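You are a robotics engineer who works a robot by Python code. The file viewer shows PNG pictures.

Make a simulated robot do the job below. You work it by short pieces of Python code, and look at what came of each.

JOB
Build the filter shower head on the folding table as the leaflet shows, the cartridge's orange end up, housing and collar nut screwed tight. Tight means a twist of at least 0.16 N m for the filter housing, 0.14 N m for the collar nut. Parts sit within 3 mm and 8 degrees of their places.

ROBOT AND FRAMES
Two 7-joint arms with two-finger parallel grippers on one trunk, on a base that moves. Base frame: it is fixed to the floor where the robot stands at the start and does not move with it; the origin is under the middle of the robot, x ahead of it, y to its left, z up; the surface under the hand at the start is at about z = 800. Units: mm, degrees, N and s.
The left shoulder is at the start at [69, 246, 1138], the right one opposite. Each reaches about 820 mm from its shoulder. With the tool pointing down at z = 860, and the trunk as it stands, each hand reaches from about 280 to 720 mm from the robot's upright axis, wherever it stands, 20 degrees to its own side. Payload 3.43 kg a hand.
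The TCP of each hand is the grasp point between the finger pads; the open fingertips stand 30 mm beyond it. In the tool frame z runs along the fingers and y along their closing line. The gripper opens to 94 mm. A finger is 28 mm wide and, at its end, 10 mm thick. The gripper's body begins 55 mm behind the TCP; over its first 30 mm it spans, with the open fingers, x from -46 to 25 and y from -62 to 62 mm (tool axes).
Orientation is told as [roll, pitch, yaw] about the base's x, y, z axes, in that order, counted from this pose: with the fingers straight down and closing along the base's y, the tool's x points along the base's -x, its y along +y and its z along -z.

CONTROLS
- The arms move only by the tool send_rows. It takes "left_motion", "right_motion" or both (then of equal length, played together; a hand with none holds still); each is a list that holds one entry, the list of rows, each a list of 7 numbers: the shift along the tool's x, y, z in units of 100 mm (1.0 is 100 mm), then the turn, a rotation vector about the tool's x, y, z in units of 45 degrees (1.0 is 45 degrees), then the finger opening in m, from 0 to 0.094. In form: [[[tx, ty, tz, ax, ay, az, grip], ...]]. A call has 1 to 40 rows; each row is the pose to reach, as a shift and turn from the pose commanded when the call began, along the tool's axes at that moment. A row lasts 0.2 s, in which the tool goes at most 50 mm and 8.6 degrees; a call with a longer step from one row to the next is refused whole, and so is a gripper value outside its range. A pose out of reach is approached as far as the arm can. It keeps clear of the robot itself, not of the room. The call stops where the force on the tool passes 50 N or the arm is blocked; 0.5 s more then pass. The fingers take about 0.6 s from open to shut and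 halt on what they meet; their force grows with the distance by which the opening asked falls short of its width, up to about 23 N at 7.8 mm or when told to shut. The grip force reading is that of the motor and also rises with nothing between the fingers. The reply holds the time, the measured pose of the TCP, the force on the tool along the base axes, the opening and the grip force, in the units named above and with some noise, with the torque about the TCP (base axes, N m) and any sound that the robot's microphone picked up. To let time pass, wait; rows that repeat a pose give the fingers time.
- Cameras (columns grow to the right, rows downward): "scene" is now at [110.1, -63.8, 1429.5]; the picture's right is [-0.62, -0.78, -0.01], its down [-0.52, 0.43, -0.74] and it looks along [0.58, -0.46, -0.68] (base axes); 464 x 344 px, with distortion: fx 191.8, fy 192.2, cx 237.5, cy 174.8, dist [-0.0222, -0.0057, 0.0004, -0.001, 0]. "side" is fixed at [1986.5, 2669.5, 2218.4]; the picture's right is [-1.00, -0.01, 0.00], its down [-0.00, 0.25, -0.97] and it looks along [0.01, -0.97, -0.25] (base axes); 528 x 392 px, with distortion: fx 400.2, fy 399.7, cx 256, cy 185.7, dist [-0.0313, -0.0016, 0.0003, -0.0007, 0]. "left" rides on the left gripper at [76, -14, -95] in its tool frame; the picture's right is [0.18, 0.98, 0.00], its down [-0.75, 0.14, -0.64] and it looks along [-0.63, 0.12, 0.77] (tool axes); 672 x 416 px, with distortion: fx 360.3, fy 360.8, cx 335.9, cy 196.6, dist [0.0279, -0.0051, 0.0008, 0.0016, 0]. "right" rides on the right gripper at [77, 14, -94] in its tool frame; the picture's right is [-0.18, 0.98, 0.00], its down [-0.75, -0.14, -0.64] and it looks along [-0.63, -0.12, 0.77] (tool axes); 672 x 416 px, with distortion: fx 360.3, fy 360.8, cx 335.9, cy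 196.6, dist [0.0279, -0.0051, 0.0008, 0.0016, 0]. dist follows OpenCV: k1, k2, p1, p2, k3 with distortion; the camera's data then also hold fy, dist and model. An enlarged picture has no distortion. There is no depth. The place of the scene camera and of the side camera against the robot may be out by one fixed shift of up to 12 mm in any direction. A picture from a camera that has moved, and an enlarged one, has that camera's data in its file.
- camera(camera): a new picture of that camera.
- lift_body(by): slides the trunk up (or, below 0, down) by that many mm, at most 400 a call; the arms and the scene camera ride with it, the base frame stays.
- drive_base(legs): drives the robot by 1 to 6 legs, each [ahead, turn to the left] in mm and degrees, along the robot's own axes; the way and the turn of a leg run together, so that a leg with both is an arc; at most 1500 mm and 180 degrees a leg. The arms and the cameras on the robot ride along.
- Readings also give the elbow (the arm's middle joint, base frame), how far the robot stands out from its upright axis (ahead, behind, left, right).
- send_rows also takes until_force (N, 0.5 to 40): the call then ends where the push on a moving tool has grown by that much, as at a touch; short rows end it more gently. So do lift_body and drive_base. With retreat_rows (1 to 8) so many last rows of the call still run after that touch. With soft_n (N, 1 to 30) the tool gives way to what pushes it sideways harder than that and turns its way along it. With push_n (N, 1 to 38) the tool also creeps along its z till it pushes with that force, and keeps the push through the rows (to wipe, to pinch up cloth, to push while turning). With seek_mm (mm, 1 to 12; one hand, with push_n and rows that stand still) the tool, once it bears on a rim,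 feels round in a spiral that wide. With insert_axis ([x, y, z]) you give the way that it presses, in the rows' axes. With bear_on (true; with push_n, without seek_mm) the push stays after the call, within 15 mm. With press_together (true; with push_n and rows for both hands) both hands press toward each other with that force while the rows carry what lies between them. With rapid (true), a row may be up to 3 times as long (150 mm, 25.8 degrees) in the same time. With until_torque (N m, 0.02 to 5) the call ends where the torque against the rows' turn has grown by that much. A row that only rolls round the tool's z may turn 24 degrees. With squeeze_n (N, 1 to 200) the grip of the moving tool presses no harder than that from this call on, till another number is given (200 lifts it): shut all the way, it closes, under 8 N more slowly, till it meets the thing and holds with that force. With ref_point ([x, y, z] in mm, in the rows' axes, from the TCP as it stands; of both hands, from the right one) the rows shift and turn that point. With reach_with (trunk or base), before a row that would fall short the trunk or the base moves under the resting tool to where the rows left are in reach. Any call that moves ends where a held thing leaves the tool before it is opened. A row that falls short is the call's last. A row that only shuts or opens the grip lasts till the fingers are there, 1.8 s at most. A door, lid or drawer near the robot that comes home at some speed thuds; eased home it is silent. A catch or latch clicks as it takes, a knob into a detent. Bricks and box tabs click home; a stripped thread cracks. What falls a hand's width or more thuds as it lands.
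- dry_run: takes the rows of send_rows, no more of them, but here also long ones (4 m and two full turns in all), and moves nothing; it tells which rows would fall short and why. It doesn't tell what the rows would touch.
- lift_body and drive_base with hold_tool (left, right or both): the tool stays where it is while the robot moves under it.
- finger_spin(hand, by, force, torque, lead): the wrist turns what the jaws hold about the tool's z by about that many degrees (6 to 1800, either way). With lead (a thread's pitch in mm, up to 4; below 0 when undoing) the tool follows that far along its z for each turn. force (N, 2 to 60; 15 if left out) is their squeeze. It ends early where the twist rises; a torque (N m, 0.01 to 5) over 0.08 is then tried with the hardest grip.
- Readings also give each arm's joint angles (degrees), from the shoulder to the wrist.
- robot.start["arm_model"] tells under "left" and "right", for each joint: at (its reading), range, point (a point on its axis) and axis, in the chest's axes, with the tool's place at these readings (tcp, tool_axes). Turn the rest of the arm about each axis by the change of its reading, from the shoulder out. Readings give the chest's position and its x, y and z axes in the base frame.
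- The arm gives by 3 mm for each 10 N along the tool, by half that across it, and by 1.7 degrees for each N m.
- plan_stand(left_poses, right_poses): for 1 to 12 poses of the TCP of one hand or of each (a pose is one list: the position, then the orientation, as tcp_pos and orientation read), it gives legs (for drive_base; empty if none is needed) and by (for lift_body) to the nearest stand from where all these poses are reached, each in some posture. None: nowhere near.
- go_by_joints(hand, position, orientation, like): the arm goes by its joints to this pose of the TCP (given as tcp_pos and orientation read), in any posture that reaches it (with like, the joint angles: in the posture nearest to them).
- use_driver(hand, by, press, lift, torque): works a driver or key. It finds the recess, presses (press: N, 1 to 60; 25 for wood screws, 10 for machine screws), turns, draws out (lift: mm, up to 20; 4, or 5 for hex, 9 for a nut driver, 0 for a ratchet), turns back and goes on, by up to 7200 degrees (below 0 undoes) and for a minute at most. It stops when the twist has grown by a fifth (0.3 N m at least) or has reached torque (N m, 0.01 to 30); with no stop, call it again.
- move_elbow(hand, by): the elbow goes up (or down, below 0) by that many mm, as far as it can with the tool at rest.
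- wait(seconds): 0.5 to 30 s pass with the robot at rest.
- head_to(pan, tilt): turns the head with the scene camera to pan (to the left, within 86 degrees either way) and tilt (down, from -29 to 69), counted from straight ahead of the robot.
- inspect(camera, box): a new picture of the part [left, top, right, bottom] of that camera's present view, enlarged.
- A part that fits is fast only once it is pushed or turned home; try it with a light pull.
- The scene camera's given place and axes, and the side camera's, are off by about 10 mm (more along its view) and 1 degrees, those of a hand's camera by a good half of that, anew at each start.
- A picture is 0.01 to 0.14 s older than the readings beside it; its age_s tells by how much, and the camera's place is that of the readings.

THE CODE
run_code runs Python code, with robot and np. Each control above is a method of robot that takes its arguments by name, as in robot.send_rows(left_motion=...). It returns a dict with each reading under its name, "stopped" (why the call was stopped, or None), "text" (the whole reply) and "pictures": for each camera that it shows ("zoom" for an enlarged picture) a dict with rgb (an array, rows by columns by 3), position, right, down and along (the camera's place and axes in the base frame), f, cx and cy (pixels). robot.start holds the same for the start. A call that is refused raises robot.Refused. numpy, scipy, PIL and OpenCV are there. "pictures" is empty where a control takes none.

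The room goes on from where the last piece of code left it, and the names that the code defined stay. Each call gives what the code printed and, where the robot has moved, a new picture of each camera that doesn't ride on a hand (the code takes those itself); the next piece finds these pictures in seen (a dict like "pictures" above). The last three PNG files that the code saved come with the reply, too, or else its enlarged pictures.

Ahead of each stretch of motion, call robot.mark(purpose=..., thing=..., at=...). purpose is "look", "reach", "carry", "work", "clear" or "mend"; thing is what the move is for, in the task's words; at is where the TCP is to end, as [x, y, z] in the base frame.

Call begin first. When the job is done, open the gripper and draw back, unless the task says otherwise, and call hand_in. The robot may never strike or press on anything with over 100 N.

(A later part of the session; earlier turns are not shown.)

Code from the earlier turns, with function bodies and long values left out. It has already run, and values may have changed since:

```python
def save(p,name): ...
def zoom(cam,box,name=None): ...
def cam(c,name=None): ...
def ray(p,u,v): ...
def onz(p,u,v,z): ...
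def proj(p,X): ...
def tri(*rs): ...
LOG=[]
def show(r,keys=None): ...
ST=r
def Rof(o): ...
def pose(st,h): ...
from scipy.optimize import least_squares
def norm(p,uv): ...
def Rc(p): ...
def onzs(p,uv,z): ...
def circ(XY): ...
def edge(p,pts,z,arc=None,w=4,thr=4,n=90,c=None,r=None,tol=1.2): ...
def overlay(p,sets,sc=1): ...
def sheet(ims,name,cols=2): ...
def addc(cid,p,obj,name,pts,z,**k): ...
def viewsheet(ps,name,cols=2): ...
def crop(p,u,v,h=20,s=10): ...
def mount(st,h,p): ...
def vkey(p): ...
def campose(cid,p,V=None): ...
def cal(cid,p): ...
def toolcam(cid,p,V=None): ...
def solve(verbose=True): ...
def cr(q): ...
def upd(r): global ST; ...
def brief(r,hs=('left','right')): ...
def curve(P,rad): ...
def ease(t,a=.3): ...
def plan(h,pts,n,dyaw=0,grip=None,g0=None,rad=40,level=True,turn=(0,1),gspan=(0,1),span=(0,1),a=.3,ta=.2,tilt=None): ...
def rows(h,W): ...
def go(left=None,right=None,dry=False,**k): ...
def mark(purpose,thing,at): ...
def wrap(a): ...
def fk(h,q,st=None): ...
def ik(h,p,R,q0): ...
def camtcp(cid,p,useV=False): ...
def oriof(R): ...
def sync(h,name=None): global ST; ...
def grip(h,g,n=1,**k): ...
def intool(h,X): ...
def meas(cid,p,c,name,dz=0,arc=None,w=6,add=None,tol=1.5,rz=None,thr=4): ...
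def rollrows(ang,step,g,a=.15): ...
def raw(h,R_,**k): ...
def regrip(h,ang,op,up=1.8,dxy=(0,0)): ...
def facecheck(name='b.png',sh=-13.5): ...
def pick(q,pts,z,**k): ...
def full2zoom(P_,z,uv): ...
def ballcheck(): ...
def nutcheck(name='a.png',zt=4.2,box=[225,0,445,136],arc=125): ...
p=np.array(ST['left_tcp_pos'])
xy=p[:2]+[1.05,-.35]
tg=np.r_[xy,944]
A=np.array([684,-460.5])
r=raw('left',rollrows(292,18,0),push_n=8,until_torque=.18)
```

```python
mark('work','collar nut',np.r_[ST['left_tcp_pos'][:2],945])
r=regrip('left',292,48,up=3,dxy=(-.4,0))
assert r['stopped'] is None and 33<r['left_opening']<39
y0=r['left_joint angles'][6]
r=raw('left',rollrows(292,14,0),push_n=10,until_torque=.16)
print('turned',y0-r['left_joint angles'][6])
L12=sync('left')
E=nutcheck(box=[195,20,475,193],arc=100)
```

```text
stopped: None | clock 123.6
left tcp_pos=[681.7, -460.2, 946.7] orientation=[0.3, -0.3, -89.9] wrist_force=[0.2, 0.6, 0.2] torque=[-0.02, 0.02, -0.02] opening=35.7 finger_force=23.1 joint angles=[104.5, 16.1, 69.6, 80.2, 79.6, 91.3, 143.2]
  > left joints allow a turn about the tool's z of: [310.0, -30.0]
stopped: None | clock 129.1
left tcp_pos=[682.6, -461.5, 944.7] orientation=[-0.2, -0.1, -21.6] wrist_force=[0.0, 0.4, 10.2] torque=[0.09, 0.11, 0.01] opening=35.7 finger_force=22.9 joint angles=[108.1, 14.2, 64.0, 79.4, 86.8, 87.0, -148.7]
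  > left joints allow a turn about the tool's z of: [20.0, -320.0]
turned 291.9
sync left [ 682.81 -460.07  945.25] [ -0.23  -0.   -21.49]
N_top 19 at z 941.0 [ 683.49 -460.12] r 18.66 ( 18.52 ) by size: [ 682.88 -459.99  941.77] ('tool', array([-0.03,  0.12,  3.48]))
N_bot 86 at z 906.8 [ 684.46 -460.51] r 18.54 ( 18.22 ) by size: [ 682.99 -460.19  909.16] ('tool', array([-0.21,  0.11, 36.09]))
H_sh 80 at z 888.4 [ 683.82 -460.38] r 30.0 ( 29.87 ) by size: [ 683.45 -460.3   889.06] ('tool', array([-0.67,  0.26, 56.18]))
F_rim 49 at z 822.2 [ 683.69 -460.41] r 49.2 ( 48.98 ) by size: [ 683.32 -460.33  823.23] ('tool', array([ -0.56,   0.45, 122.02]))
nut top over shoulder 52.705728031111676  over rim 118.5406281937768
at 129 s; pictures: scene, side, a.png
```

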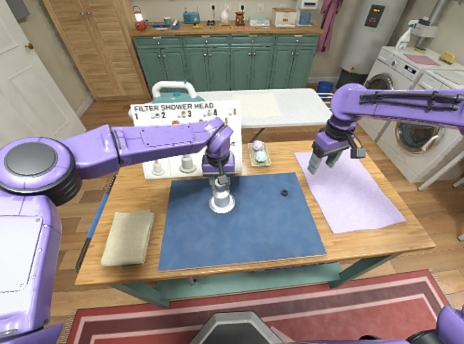

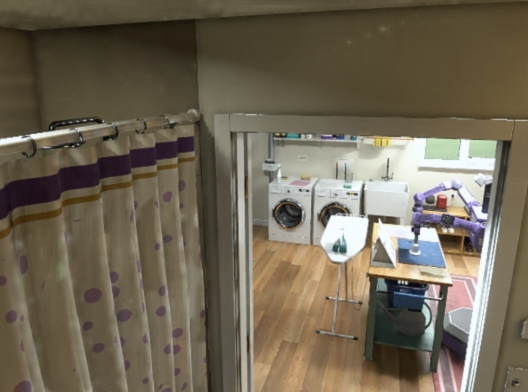

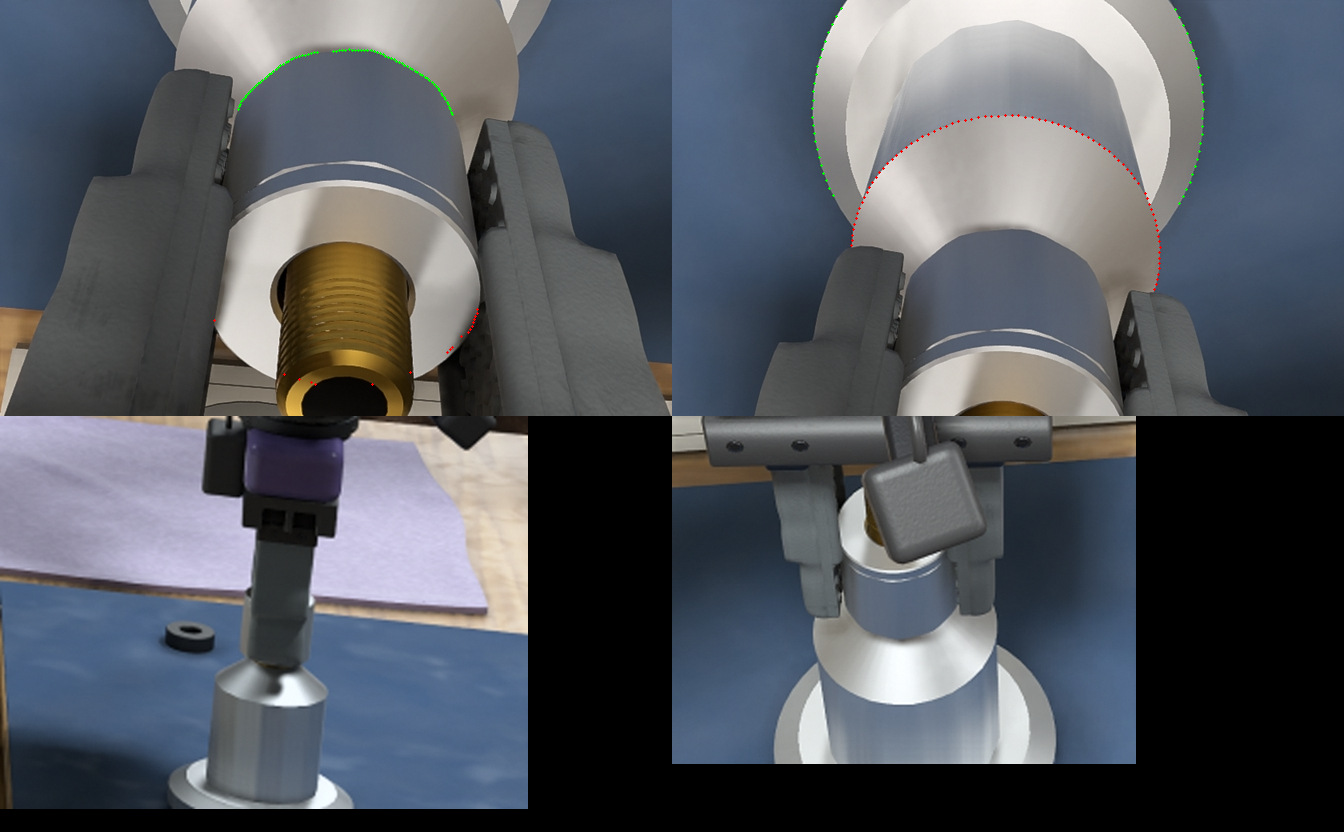

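```python
mark('work','collar nut',np.r_[ST['left_tcp_pos'][:2],944])
r=regrip('left',270,48,up=3.8,dxy=(-.3,0))
assert r['stopped'] is None and 33<r['left_opening']<39
y0=r['left_joint angles'][6]
steps=[2,6,10,13,14,14,14,14,14,14,13,11,9,7,6,5]+[4]*24
r=raw('left',[[0,0,0,0,0,float(a/45),0] for a in np.cumsum(steps)],push_n=13,until_torque=.22)
print('turned',y0-r['left_joint angles'][6])
L12=sync('left')
E=nutcheck(box=[195,20,475,193],arc=100,zt=3.4)
```

```text
stopped: None | clock 134.1
left tcp_pos=[682.2, -459.8, 942.5] orientation=[0.3, -0.2, -112.0] wrist_force=[-1.0, 0.5, 0.3] torque=[-0.01, 0.01, -0.04] opening=36.2 finger_force=22.7 joint angles=[103.3, 16.5, 70.8, 80.2, 78.0, 92.0, 120.8]
  > left joints allow a turn about the tool's z of: [290.0, -50.0]
stopped: None | clock 142.7
left tcp_pos=[681.4, -460.7, 940.3] orientation=[-0.4, -0.1, -13.8] wrist_force=[-1.3, 1.5, 14.1] torque=[0.19, 0.08, 0.04] opening=35.4 finger_force=23.3 joint angles=[107.2, 14.4, 64.5, 79.4, 86.0, 86.8, -140.7]
  > left joints allow a turn about the tool's z of: [30.0, -310.0]
turned 261.5
sync left [ 681.88 -459.85  939.78] [ -0.43  -0.06 -13.72]
N_top 17 at z 936.4 [ 681.   -459.76] r 19.52 ( 18.52 ) by size: [ 676.75 -459.41  941.34] ('tool', array([ 5.08, -0.79, -1.56]))
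N_bot 39 at z 902.2 [ 684.66 -461.05] r 19.01 ( 18.22 ) by size: [ 681.04 -460.71  907.64] ('tool', array([ 0.64, -0.78, 32.14]))
H_sh 72 at z 888.4 [ 682.9  -460.17] r 29.8 ( 29.87 ) by size: [ 683.1  -460.19  888.04] ('tool', array([-1.22,  0.36, 51.74]))
F_rim 51 at z 822.2 [ 682.93 -460.28] r 48.95 ( 48.98 ) by size: [ 682.98 -460.29  822.12] ('tool', array([ -1.05,   0.73, 117.66]))
nut top over shoulder 53.29693759062502  over rim 119.21780259539082
at 143 s; pictures: scene, side, a.png
```

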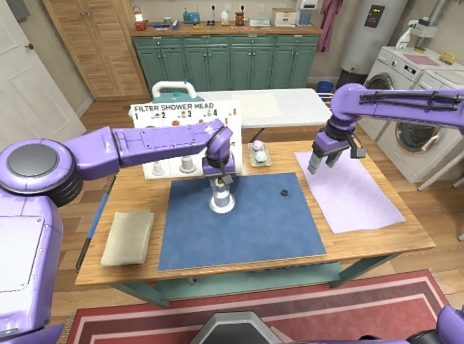

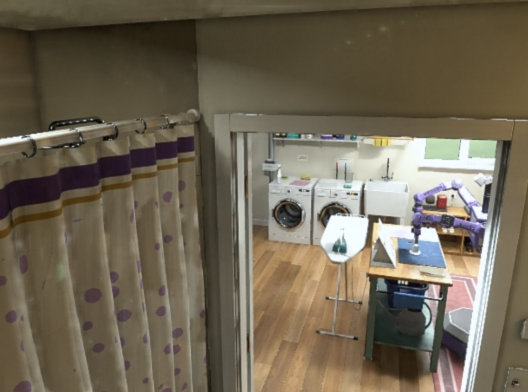

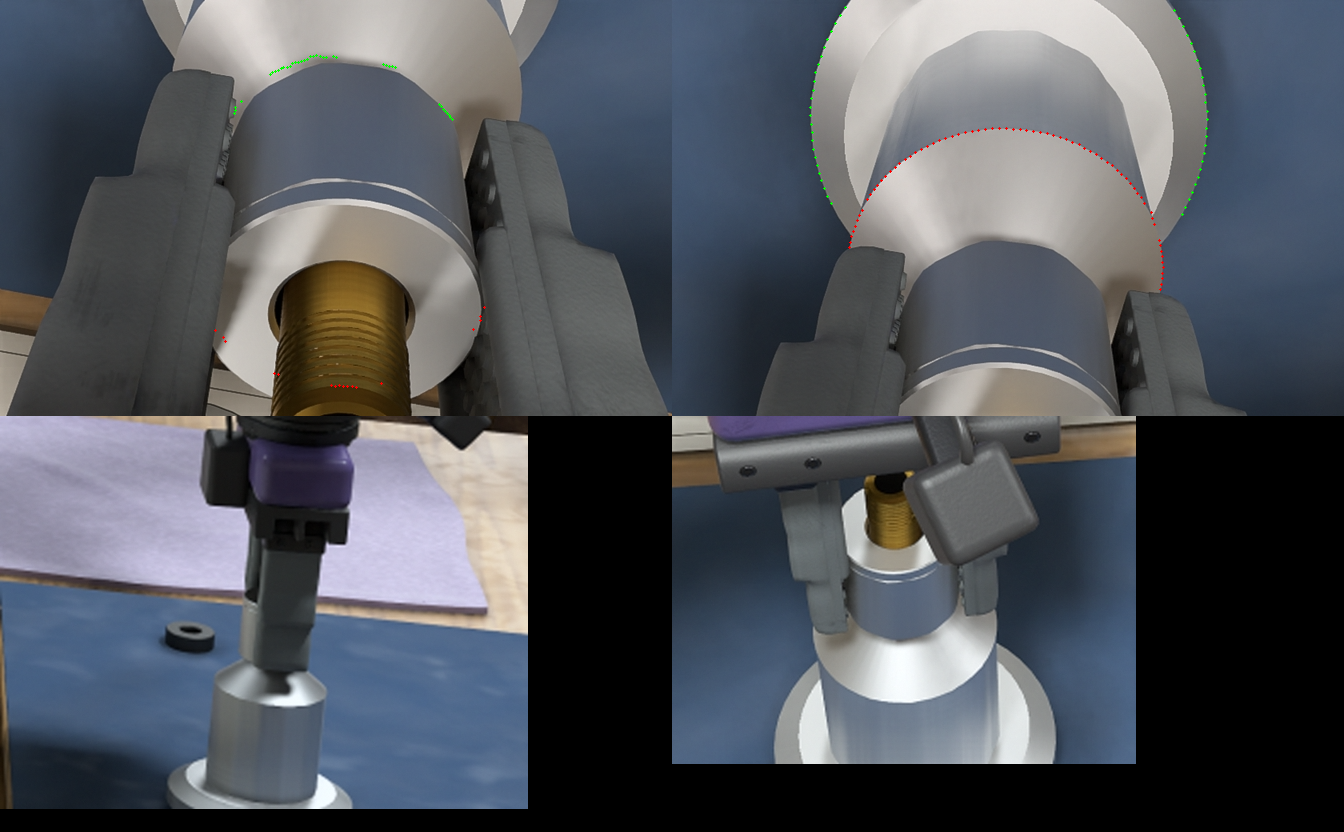

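```python
def nutdepth(name='a.png'):
    z=zoom('left',[160,60,510,277]); q=cal('L',z); t=ST['left_tcp_pos']; o=q['position']
    e3=meas('L',z,A,'H_sh',dz=18,arc=(0,95),w=8); X=e3[3]; out=[e3[0]]
    best=None
    for h in np.arange(13,24,1.):
        try: e,c,r_=edge(q,None,X[2]+h,arc=(0,60),w=3,c=X[:2].copy(),r=18.22,tol=4,thr=10)
        except Exception: continue
        if best is None or len(e)>len(best[0]): best=(e,h)
    e=best[0]; f=lambda h:np.linalg.norm(onzs(q,e,X[2]+h[0])[:,:2]-X[:2],axis=1)-18.22
    print('nut bottom over shoulder',least_squares(f,[best[1]],loss='soft_l1',f_scale=.3).x); out.append(e)
    sheet([overlay(z,out),zoom('side',[405,230,425,250])['rgb']],name)
nutdepth()
print([ (l['clock'],l['chest position'][2],l['left_tcp_pos'][2]) for l in LOG[-8:]])
```

```text
H_sh 76 at z 888.4 [ 682.88 -460.18] r 29.81 ( 29.87 ) by size: [ 683.04 -460.19  888.12] ('tool', array([-1.15,  0.34, 51.66]))
nut bottom over shoulder [17.75]
[(104.4, 1142.0, 950.5), (108.6, 1142.1, 948.8), (114.2, 1142.0, 948.8), (118.8, 1141.5, 946.3), (123.6, 1143.5, 946.7), (129.1, 1141.2, 944.7), (134.1, 1140.8, 942.5), (142.7, 1141.5, 940.3)]
at 143 s; pictures: a.png
```

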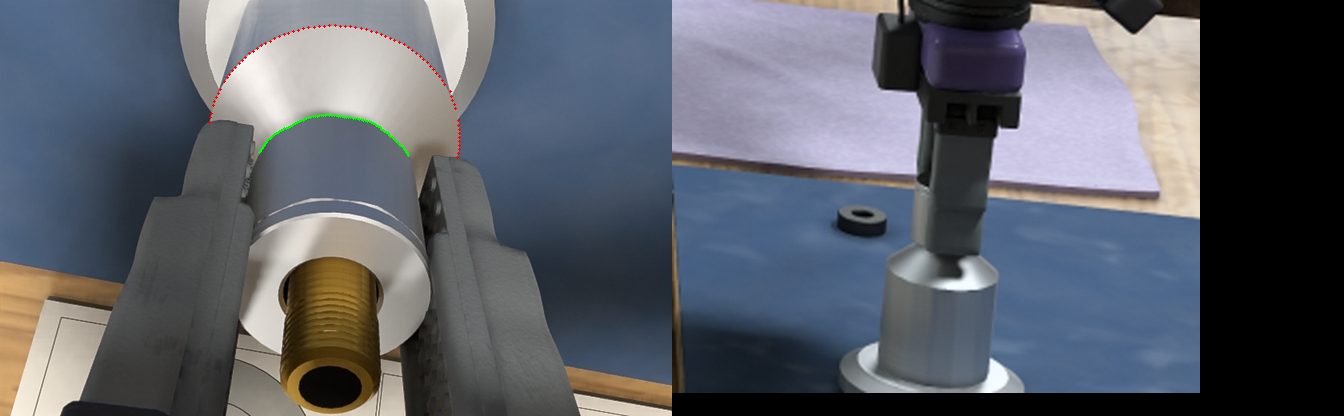

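```python
mark('work','collar nut',np.r_[ST['left_tcp_pos'][:2],943])
s=[-.005,0,-.075]
R_=[[0,0,-.04,0,0,0,0],[0,0,-.04,0,0,0,.048],s+[0,0,-4/45,.048]]+[s+[0,0,x[5]-4/45,x[6]] for x in rollrows(-186,23.5,48,a=.1)]
R_.append(R_[-1][:6]+[0.])
r=raw('left',R_)
assert r['stopped'] is None and 33<r['left_opening']<39
y0=r['left_joint angles'][6]
steps=[1,2,3,4]+[5]*36
r=raw('left',[[0,0,0,0,0,float(a/45),0] for a in np.cumsum(steps)],push_n=13,until_torque=.2)
print('turned',y0-r['left_joint angles'][6])
L12=sync('left'); nutdepth()
```

```text
stopped: None | clock 146.6
left tcp_pos=[684.4, -460.6, 941.8] orientation=[0.1, 0.2, 176.1] wrist_force=[-0.7, 0.4, 0.8] torque=[-0.01, -0.01, 0.02] opening=36.3 finger_force=23.2 joint angles=[104.4, 15.7, 68.8, 79.5, 80.3, 90.6, 48.8]
  > left joints allow a turn about the tool's z of: [220.0, -120.0]
stopped: None | clock 155.2
left tcp_pos=[682.3, -460.1, 938.8] orientation=[-0.4, 0.0, -13.8] wrist_force=[-4.0, 2.3, 13.7] torque=[0.11, 0.06, 0.02] opening=36.3 finger_force=23.1 joint angles=[107.0, 14.4, 64.7, 79.3, 85.8, 87.1, -140.8]
  > left joints allow a turn about the tool's z of: [30.0, -310.0]
turned 189.60000000000002
sync left [ 681.75 -459.79  939.97] [ -0.43   0.02 -13.7 ]
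H_sh 75 at z 888.4 [ 683.48 -460.24] r 29.84 ( 29.87 ) by size: [ 683.55 -460.24  888.27] ('tool', array([-1.87,  0.38, 51.7 ]))
nut bottom over shoulder [16.79]
at 155 s; pictures: scene, side, a.png
```

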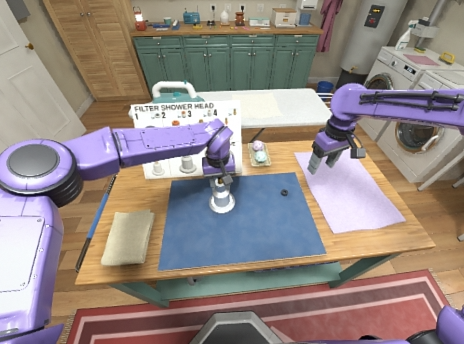

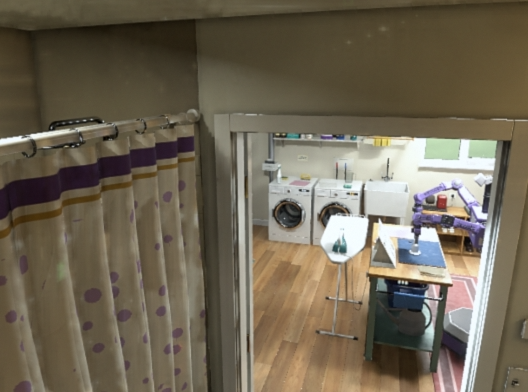

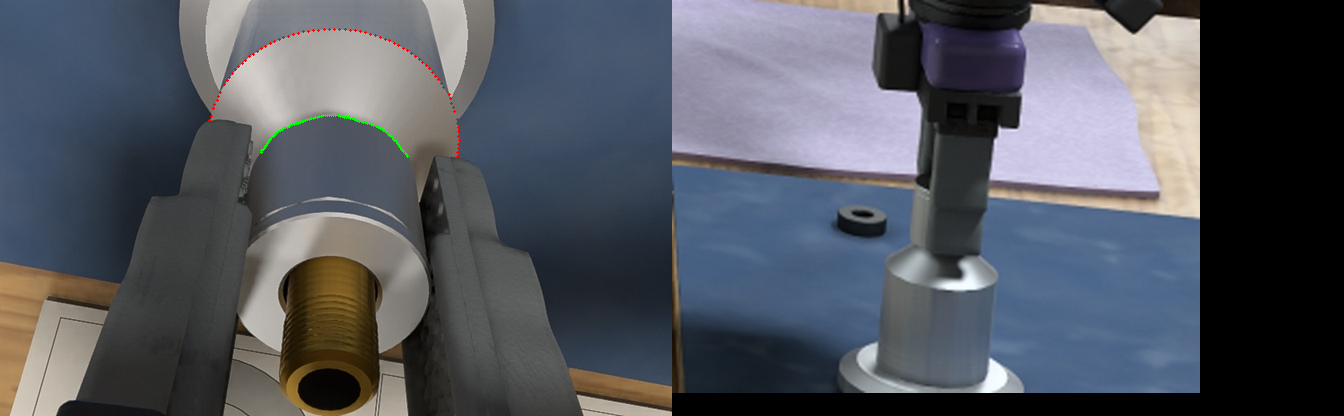

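```python
mark('work','collar nut',np.r_[ST['left_tcp_pos'][:2],941])
def regrip2(ang,dx,dy,up):
    s=[dx/100,dy/100,-up/100]
    R_=[[0,0,-.04,0,0,0,0],[0,0,-.04,0,0,0,.048],s+[0,0,-4/45,.048]]+[s+[0,0,x[5]-4/45,x[6]] for x in rollrows(-ang+4,23.5,48,a=.1)]
    R_.append(R_[-1][:6]+[0.]); return raw('left',R_)
r=regrip2(280,-1.0,.2,8)
assert r['stopped'] is None and 33<r['left_opening']<39
y0=r['left_joint angles'][6]
steps=[2,4,6]+[7.5]*37
r=raw('left',[[0,0,0,0,0,float(a/45),0] for a in np.cumsum(steps)],push_n=12,until_torque=.16)
print('turned',y0-r['left_joint angles'][6])
L12=sync('left'); nutdepth()
```

```text
stopped: None | clock 160.1
left tcp_pos=[684.6, -460.6, 941.8] orientation=[0.1, -0.1, -94.0] wrist_force=[-0.8, 0.5, 0.3] torque=[-0.01, -0.01, -0.01] opening=36.3 finger_force=23.6 joint angles=[101.4, 16.7, 73.0, 79.4, 75.2, 94.1, 138.0]
  > left joints allow a turn about the tool's z of: [310.0, -30.0]
stopped: stopped in row 18 (left hand): the torque grew by the amount asked; the commanded pose is now the measured one | clock 164.2
left tcp_pos=[686.5, -461.9, 939.7] orientation=[0.2, 0.2, 156.6] wrist_force=[-0.1, 0.4, 1.6] torque=[0.12, -0.12, -0.19] opening=36.1 finger_force=22.6 joint angles=[104.4, 15.5, 68.7, 79.1, 80.5, 90.4, 29.2]
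  > left joints allow a turn about the tool's z of: [200.0, -140.0]
  > stopped in row 18 (left hand): the torque grew by the amount asked; the commanded pose is now the measured one
turned 108.8
sync left [ 685.83 -461.43  940.31] [  0.18   0.25 156.69]
H_sh 74 at z 888.4 [ 683.57 -460.56] r 29.84 ( 29.87 ) by size: [ 683.47 -460.53  888.23] ('tool', array([-2.75, -0.06, 52.07]))
nut bottom over shoulder [16.09]
at 164 s; pictures: scene, side, a.png
```

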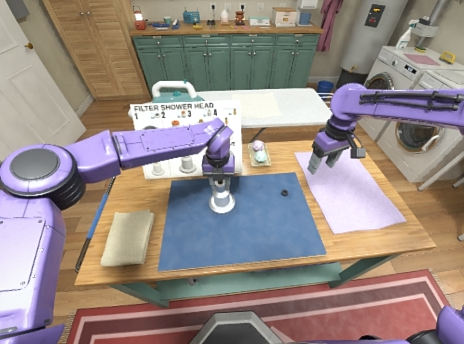

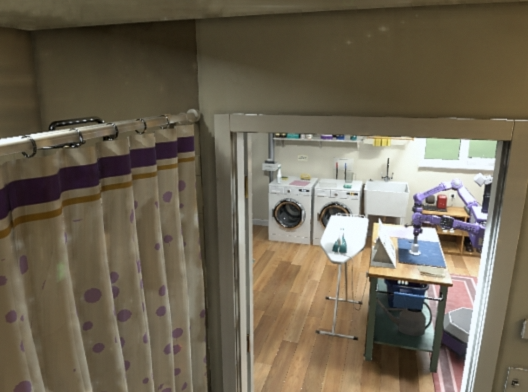

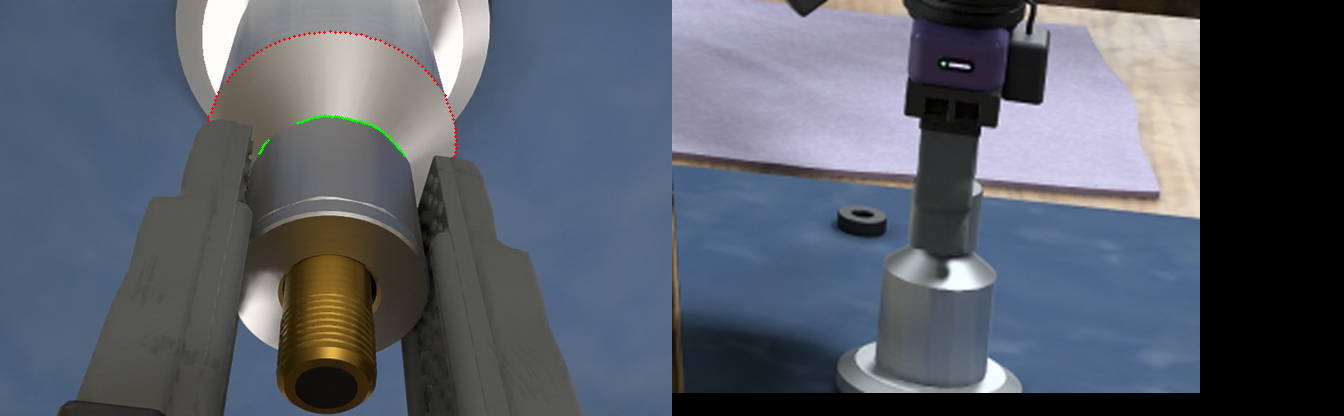

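```python
mark('work','collar nut',ST['left_tcp_pos'])
y0=ST['left_joint angles'][6]
R_=[[0,0,0,0,0,a/45,0] for a in (0.3,0.6,1,1.4,1.8,2.3,2.9,3.5,4.2,4.9,5.6,6.3,7,7.5)]
r=raw('left',R_,push_n=14,until_torque=.52,ref_point=[-2.7,0,0])
print('turned',y0-r['left_joint angles'][6])
```

```text
stopped: None | clock 167.7
left tcp_pos=[686.1, -462.1, 939.6] orientation=[0.2, 0.5, 150.5] wrist_force=[1.6, 1.1, 14.2] torque=[0.15, 0.06, 0.24] opening=36.1 finger_force=22.4 joint angles=[104.3, 15.2, 68.5, 78.7, 80.7, 90.1, 22.9]
  > left joints allow a turn about the tool's z of: [190.0, -150.0]
turned 6.300000000000001
at 168 s; pictures: scene, side
```

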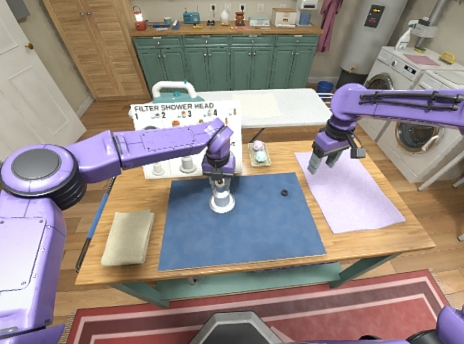

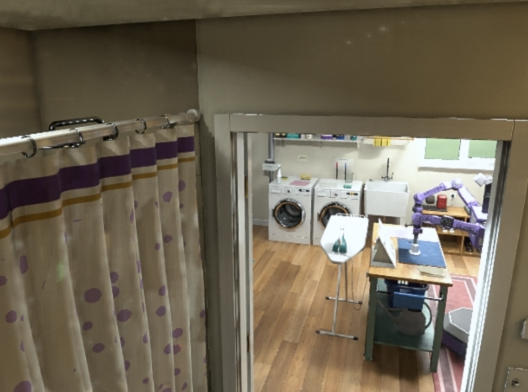

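```python
park=[610,-190,1040]
mark('clear','collar nut',park)
r=raw('left',[[0,0,-.03,0,0,0,0],[0,0,-.045,0,0,0,.056],[0,0,-.06,0,0,0,.056]])
assert r['left_opening']>50
sync('left'); p=np.array(ST['left_tcp_pos'])
W=plan('left',[np.r_[p[:2],1040],park],14,rad=32,grip=80,gspan=(.2,.6),a=.35)
d=go(W,None,dry=True)
if 'every row is in reach' in d['text']: r=go(W,None)
sfE=zoom('scene',[191,168,253,218]); sdE=zoom('side',[400,228,430,258]); lfE=zoom('scene',[172,140,204,178])
e3=meas('S',sfE,[682.6,-460],'F_rim',arc=(0,130)); e4=meas('S',sfE,e3[1],'H_sh',dz=18,arc=(0,130)); e5=meas('S',sfE,e3[1],'N_top',rz=(18.5,938.7),w=3,arc=(0,120)); e6=meas('S',sfE,e3[1],'B_dot',rz=(5.09,961.5),w=2.5)
sheet([sfE['rgb'],sdE['rgb'],lfE['rgb'],zoom('scene',[90,100,330,280])['rgb']],'a.png')
```

```text
stopped: None | clock 168.9
left tcp_pos=[684.9, -461.1, 939.5] orientation=[0.6, 0.2, 149.6] wrist_force=[-0.2, 0.2, -0.6] torque=[0.01, 0.01, 0.01] opening=55.9 finger_force=0.0 joint angles=[104.3, 15.7, 68.7, 79.1, 81.0, 89.9, 22.2]
  > left joints allow a turn about the tool's z of: [190.0, -150.0]
sync left [ 685.83 -462.82  940.13] [  0.51   0.15 149.87]
every row is in reach
stopped: None | clock 172.1
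left tcp_pos=[610.1, -188.3, 1039.6] orientation=[0.1, 0.0, 149.5] wrist_force=[-0.1, -0.4, 0.4] torque=[0.0, -0.02, 0.01] opening=81.1 finger_force=0.0 joint angles=[136.2, 72.3, 58.0, 129.8, 71.6, 111.6, 7.6]
  > left joints allow a turn about the tool's z of: [180.0, -160.0]
F_rim 90 at z 822.2 [ 683.54 -460.14] r 49.0 ( 48.98 ) by size: [ 683.35 -460.09  822.55] 
H_sh 90 at z 888.4 [ 683.67 -460.09] r 29.87 ( 29.87 ) by size: [ 683.67 -460.09  888.39] 
N_top 90 at z 938.7 [ 683.55 -460.08] r 18.27 ( 18.5 ) by size: [ 688.49 -461.49  932.29] 
B_dot 90 at z 961.5 [ 684.23 -459.82] r 4.99 ( 5.09 ) by size: [ 692.23 -462.1   951.61]
at 172 s; pictures: scene, side, a.png
```

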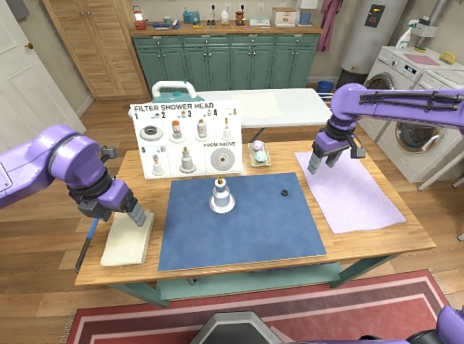

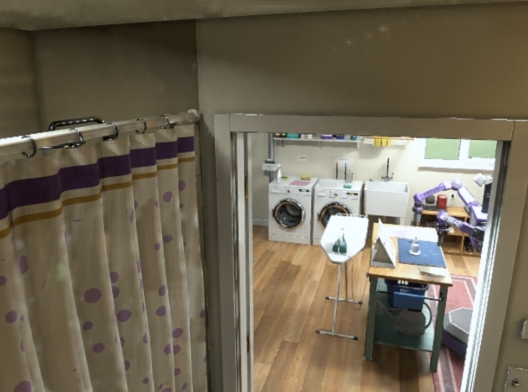

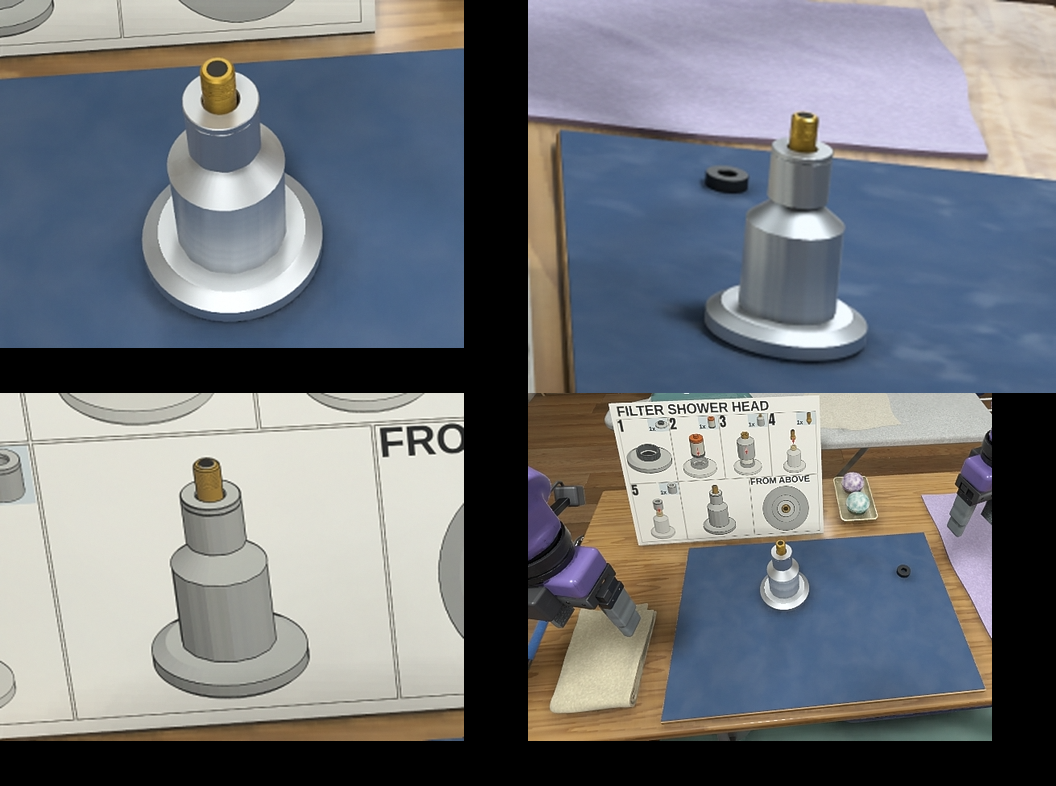

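Request:
hand_in()

```text
Handed in.
```

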